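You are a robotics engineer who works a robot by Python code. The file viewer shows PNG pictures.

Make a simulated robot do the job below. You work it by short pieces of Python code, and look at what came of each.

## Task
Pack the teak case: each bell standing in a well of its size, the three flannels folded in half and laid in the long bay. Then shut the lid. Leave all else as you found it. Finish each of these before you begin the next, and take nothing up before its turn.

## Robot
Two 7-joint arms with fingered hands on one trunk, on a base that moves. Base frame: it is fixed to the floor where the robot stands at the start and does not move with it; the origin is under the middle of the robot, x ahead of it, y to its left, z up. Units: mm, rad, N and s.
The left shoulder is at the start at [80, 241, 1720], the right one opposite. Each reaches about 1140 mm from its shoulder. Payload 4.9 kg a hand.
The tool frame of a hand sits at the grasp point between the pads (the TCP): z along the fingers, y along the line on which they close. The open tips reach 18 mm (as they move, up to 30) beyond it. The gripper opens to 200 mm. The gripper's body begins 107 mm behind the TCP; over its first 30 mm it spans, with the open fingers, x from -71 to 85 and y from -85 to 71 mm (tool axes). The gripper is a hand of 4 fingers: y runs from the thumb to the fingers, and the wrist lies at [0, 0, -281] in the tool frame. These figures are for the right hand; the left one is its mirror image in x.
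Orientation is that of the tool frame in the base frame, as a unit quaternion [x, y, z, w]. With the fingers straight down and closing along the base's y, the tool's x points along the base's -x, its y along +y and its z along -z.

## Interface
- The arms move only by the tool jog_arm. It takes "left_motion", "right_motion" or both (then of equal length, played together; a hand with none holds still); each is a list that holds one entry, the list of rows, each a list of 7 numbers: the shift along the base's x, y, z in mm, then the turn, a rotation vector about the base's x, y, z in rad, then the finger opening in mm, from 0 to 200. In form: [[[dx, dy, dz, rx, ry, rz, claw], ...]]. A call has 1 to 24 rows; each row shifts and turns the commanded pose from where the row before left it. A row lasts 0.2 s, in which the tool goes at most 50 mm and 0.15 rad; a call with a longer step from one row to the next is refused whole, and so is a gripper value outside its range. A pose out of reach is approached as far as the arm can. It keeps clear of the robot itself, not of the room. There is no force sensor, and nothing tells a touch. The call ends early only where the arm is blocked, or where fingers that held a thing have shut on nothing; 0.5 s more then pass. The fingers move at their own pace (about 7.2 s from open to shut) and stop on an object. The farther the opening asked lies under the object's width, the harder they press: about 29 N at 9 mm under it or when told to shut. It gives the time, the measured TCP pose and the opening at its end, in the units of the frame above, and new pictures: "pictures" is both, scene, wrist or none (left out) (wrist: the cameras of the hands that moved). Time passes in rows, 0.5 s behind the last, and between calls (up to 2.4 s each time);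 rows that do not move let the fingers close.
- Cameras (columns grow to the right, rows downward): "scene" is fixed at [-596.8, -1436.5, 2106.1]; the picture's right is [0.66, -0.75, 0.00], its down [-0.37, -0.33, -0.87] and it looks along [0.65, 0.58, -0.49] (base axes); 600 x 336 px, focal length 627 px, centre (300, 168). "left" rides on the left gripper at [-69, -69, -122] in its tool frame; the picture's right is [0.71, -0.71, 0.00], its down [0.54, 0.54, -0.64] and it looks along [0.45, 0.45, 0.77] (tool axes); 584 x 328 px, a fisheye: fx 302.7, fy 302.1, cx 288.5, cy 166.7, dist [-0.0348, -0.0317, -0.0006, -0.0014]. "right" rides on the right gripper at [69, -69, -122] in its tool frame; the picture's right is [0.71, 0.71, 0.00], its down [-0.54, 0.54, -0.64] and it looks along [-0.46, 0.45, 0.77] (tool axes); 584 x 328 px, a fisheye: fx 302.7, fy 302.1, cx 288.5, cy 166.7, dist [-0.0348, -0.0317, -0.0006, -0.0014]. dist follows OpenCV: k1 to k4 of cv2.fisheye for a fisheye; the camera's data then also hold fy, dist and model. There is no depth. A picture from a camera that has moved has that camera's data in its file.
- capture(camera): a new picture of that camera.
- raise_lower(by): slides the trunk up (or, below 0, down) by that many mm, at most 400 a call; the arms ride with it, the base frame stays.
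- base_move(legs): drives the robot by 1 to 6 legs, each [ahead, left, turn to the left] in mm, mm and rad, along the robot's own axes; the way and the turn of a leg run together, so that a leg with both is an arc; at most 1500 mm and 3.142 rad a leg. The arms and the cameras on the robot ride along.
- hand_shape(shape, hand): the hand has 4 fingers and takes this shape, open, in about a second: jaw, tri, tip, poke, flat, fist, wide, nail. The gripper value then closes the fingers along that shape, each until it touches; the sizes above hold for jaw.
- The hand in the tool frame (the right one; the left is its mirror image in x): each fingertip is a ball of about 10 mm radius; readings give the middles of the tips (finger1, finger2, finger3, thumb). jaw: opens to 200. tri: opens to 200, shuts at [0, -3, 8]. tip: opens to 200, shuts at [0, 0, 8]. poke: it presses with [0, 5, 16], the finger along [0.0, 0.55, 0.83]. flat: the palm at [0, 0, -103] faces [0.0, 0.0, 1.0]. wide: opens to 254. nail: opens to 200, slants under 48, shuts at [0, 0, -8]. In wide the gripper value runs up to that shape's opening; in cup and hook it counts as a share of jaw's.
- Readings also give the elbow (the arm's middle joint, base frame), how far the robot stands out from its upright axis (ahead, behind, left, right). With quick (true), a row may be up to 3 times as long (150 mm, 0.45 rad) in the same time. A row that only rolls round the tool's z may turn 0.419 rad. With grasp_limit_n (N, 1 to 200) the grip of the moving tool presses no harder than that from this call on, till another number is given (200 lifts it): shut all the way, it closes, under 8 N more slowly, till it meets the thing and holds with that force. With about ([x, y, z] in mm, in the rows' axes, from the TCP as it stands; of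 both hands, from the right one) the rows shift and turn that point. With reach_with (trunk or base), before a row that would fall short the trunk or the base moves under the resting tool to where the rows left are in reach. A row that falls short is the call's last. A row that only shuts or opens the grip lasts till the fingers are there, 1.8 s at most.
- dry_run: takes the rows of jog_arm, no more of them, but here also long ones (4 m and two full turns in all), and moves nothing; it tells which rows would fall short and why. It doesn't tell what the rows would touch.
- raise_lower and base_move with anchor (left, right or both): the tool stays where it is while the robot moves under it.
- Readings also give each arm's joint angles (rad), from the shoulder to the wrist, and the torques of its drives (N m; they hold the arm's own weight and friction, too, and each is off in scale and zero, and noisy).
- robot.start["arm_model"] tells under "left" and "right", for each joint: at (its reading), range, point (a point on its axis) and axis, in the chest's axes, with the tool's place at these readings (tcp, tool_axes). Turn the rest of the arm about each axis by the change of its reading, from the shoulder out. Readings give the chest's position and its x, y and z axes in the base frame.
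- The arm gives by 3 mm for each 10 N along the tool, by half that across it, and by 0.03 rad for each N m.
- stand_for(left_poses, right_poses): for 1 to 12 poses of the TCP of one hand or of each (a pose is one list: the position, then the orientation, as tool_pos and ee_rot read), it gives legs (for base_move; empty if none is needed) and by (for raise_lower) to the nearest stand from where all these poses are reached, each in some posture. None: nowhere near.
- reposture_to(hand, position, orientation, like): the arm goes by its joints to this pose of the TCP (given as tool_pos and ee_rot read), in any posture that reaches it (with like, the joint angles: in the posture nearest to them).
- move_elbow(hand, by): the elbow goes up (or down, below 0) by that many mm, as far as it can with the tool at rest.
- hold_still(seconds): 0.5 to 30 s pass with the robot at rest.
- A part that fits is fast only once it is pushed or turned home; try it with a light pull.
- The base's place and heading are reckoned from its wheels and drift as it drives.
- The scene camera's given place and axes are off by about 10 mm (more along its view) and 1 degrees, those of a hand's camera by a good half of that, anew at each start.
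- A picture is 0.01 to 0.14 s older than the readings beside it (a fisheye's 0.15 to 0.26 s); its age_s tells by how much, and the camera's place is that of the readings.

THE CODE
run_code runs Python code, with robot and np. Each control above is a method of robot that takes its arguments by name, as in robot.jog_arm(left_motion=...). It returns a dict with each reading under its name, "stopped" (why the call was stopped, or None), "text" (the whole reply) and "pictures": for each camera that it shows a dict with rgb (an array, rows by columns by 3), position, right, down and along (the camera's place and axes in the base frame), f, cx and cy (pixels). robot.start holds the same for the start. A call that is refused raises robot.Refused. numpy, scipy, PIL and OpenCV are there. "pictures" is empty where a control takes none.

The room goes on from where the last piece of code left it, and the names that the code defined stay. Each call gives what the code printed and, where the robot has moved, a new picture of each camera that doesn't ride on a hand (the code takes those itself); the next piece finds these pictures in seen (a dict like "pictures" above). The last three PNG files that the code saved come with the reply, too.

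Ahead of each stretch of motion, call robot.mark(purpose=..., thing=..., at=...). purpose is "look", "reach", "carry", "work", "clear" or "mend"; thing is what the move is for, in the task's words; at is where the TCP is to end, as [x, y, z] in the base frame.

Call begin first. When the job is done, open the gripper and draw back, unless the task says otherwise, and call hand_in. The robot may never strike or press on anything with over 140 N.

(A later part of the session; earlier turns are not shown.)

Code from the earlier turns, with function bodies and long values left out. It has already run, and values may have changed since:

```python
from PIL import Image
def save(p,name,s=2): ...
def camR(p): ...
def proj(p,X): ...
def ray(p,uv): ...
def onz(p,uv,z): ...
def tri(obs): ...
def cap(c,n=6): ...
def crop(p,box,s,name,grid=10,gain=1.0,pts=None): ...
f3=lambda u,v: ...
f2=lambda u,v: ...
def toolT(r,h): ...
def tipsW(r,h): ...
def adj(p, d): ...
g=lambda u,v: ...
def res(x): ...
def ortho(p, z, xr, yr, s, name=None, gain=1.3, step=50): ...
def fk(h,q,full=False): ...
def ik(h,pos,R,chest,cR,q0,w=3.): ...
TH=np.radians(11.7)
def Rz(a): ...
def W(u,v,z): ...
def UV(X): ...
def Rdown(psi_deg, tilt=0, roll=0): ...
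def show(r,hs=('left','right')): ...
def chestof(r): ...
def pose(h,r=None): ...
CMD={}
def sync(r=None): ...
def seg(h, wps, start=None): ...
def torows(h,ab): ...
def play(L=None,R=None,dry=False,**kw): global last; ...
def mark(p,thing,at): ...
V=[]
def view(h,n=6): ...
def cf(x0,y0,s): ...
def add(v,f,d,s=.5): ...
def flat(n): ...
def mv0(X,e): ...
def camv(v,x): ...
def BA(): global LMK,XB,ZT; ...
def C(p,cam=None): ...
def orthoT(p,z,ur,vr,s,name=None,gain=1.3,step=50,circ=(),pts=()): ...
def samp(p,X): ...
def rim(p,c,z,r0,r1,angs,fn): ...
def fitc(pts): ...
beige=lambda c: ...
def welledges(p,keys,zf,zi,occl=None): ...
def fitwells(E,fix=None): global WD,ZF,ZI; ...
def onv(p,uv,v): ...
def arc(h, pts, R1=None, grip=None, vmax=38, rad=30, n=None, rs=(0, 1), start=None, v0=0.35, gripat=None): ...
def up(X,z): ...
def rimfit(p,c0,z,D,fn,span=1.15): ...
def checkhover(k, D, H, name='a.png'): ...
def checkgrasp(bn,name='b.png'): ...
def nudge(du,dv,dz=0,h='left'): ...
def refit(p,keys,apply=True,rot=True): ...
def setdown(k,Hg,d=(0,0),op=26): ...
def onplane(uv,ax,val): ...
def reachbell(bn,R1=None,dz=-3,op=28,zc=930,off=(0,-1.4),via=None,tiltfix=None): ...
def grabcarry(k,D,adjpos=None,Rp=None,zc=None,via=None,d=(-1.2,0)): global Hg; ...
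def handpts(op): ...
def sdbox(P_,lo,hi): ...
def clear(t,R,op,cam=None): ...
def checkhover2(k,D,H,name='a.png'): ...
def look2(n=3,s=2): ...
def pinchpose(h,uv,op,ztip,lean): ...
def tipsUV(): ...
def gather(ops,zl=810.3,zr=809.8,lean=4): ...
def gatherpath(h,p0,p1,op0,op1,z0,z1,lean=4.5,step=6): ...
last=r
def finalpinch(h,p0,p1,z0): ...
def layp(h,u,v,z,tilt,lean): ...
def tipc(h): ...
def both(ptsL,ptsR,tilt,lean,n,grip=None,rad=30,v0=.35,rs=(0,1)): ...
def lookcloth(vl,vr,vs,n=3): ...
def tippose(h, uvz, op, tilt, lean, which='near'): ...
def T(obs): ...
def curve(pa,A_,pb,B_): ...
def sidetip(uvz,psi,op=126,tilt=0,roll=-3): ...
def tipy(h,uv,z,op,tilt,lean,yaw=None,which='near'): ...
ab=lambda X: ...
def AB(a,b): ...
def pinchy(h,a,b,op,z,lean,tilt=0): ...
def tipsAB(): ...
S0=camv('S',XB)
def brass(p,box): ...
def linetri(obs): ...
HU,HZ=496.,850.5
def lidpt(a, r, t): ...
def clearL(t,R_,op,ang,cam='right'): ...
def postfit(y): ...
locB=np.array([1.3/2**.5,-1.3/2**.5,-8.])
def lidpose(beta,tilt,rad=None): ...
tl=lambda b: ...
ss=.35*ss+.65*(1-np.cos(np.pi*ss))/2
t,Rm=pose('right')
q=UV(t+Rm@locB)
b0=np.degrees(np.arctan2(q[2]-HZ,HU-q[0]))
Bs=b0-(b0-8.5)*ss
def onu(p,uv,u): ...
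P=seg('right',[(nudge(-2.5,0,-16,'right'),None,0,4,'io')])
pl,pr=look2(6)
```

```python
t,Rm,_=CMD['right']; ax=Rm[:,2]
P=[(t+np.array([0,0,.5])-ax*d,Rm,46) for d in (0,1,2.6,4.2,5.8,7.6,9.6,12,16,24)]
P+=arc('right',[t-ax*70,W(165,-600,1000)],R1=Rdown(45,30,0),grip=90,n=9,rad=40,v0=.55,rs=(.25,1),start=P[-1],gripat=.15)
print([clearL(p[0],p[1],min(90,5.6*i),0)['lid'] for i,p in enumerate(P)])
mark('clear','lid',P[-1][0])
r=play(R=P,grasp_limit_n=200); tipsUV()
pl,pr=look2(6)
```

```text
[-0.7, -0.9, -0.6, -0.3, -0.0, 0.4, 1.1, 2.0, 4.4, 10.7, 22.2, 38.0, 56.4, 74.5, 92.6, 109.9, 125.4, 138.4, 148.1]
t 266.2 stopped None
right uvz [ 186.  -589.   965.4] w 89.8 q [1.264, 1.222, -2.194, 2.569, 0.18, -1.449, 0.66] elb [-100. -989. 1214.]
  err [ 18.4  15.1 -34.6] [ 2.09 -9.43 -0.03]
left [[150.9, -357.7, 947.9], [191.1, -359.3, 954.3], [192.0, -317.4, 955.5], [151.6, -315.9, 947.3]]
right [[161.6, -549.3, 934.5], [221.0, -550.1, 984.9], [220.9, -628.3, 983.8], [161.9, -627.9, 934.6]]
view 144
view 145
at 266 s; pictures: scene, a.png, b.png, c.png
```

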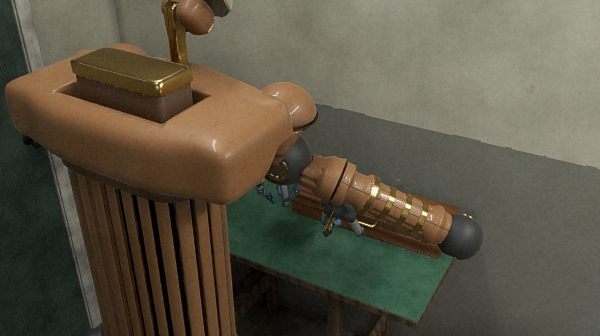

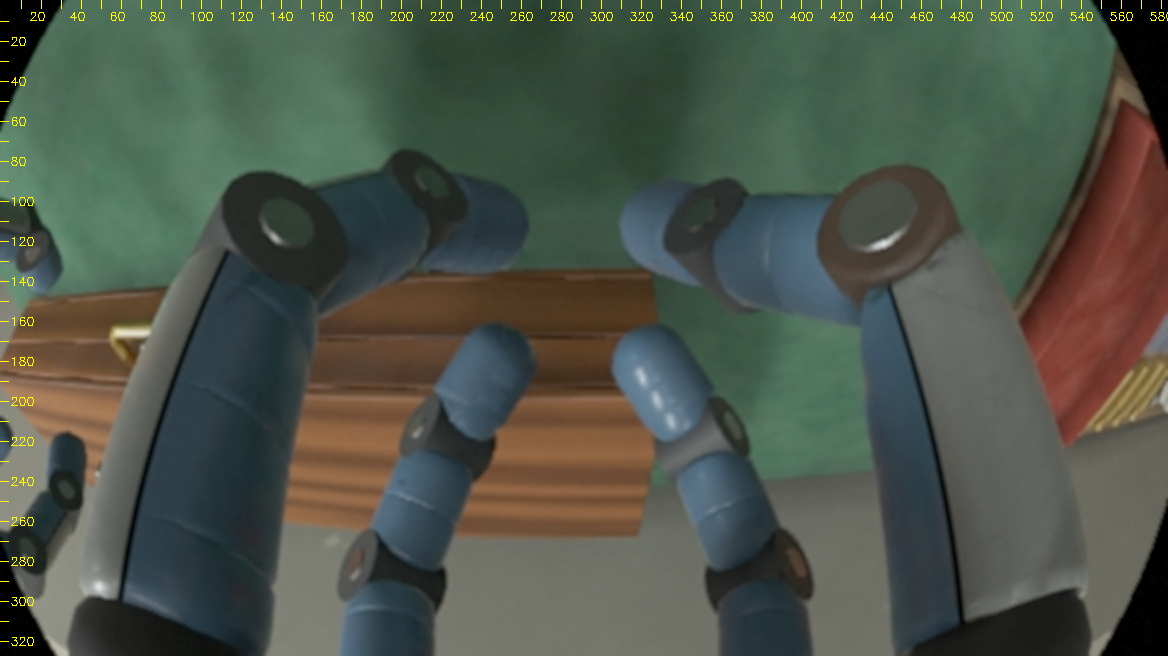

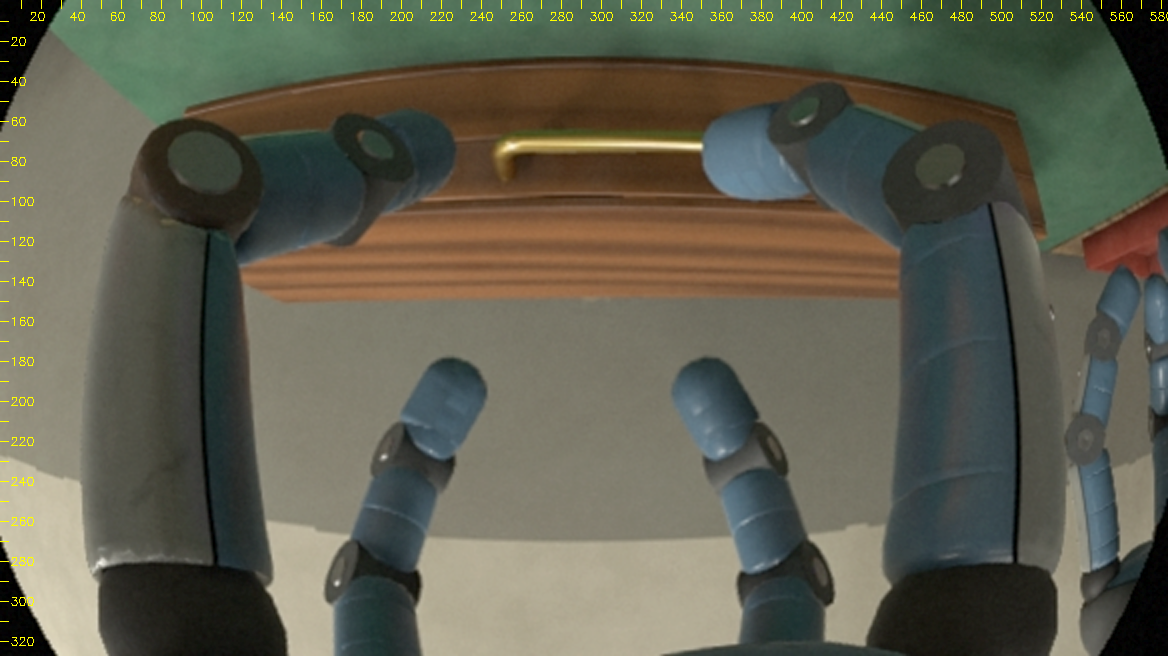

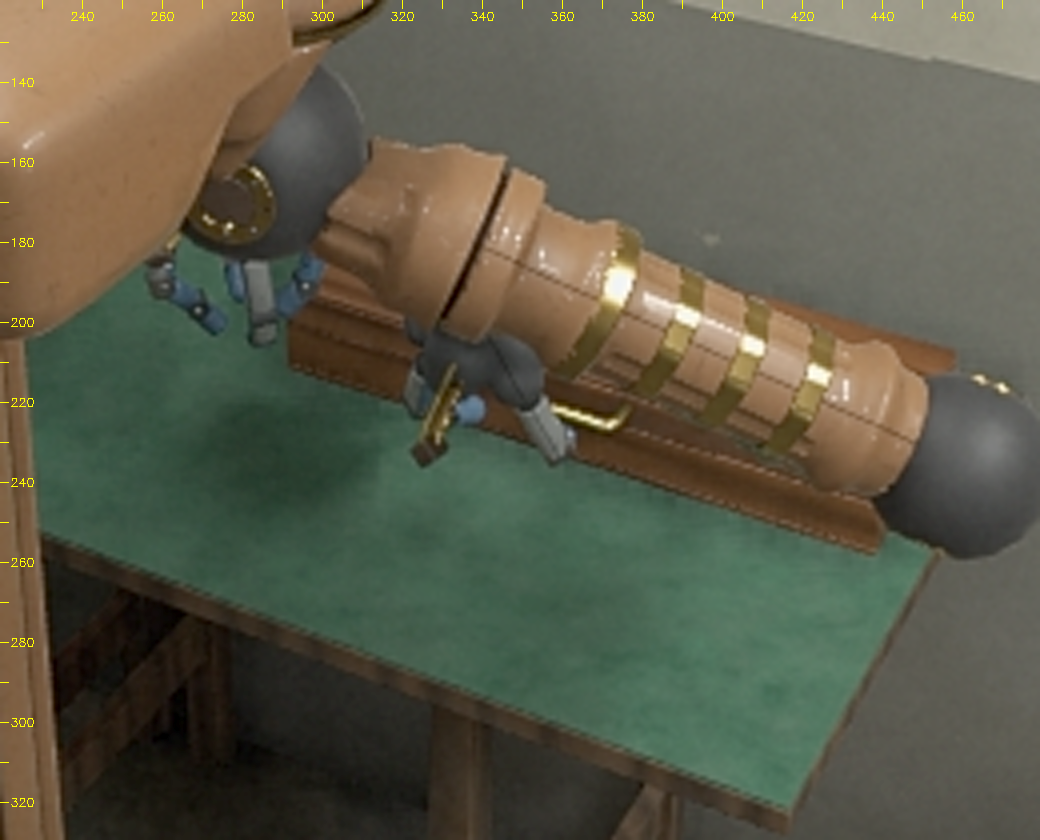

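```python
print([l for l in last['text'].split('\n') if not l.startswith(('left_','right_','chest','trunk'))])
pl=C(view('left',10)); crop(pl,(150,120,340,220),6,'a.png',gain=1.5)
a0=C(V[130]); print('case left-front foot, before/after', UV(onz(a0,(326,135),800)).round(1), UV(onz(pl,(326,135),800)).round(1))
S=cap('scene',8); Image.fromarray(np.hstack([S0['rgb'],S['rgb']])).save('b.png')
```

```text
['time_s: 266.2', 'right hand out of reach, approached as far as the arm can: row 17 (row 17: joint 4 at its end (1 is at the shoulder); short by 14.0 mm and 0.052 rad)', "right joints allow a turn about the tool's z of: [3.142, -4.538]", 'robot x, y, heading: [182.1, -347.1, 0.18]', 'stands out: [560.0, 300.0, 520.0, 700.0]']
view 146
case left-front foot, before/after [ 304.6 -291.7  800. ] [ 304.5 -291.8  800. ]
at 266 s; pictures: a.png, b.png
```

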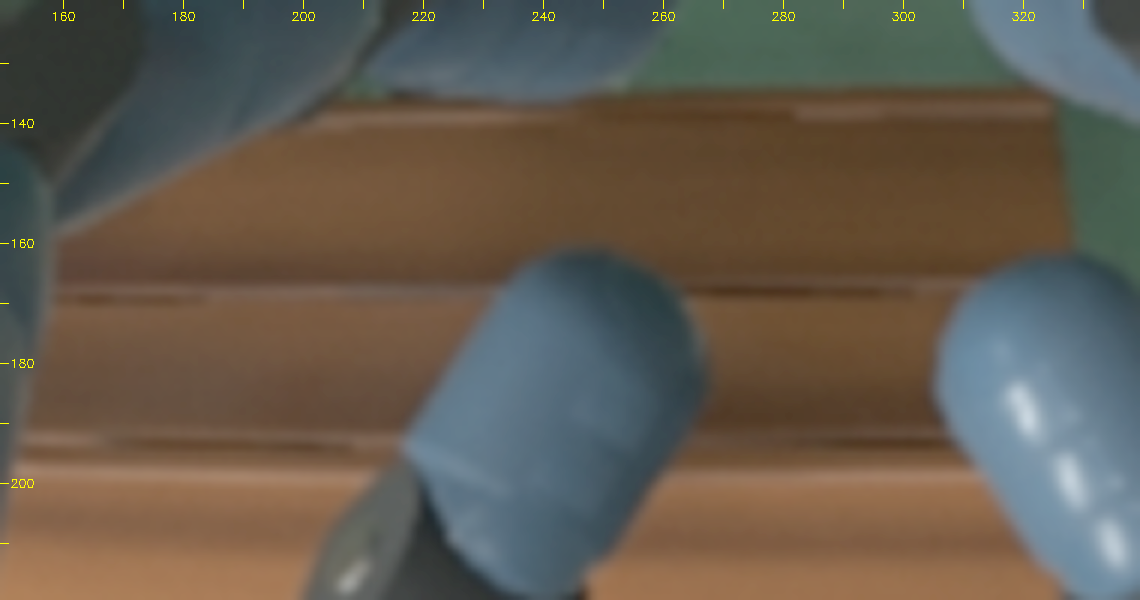

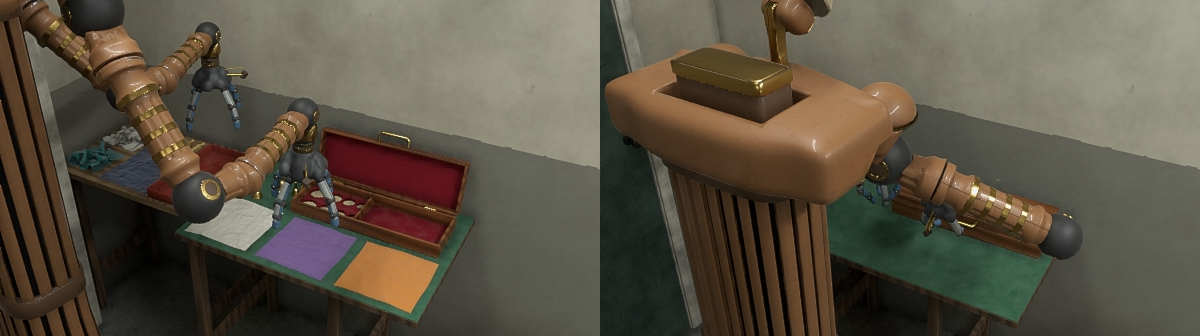

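Request:
hand_in()

```text
Handed in.
```

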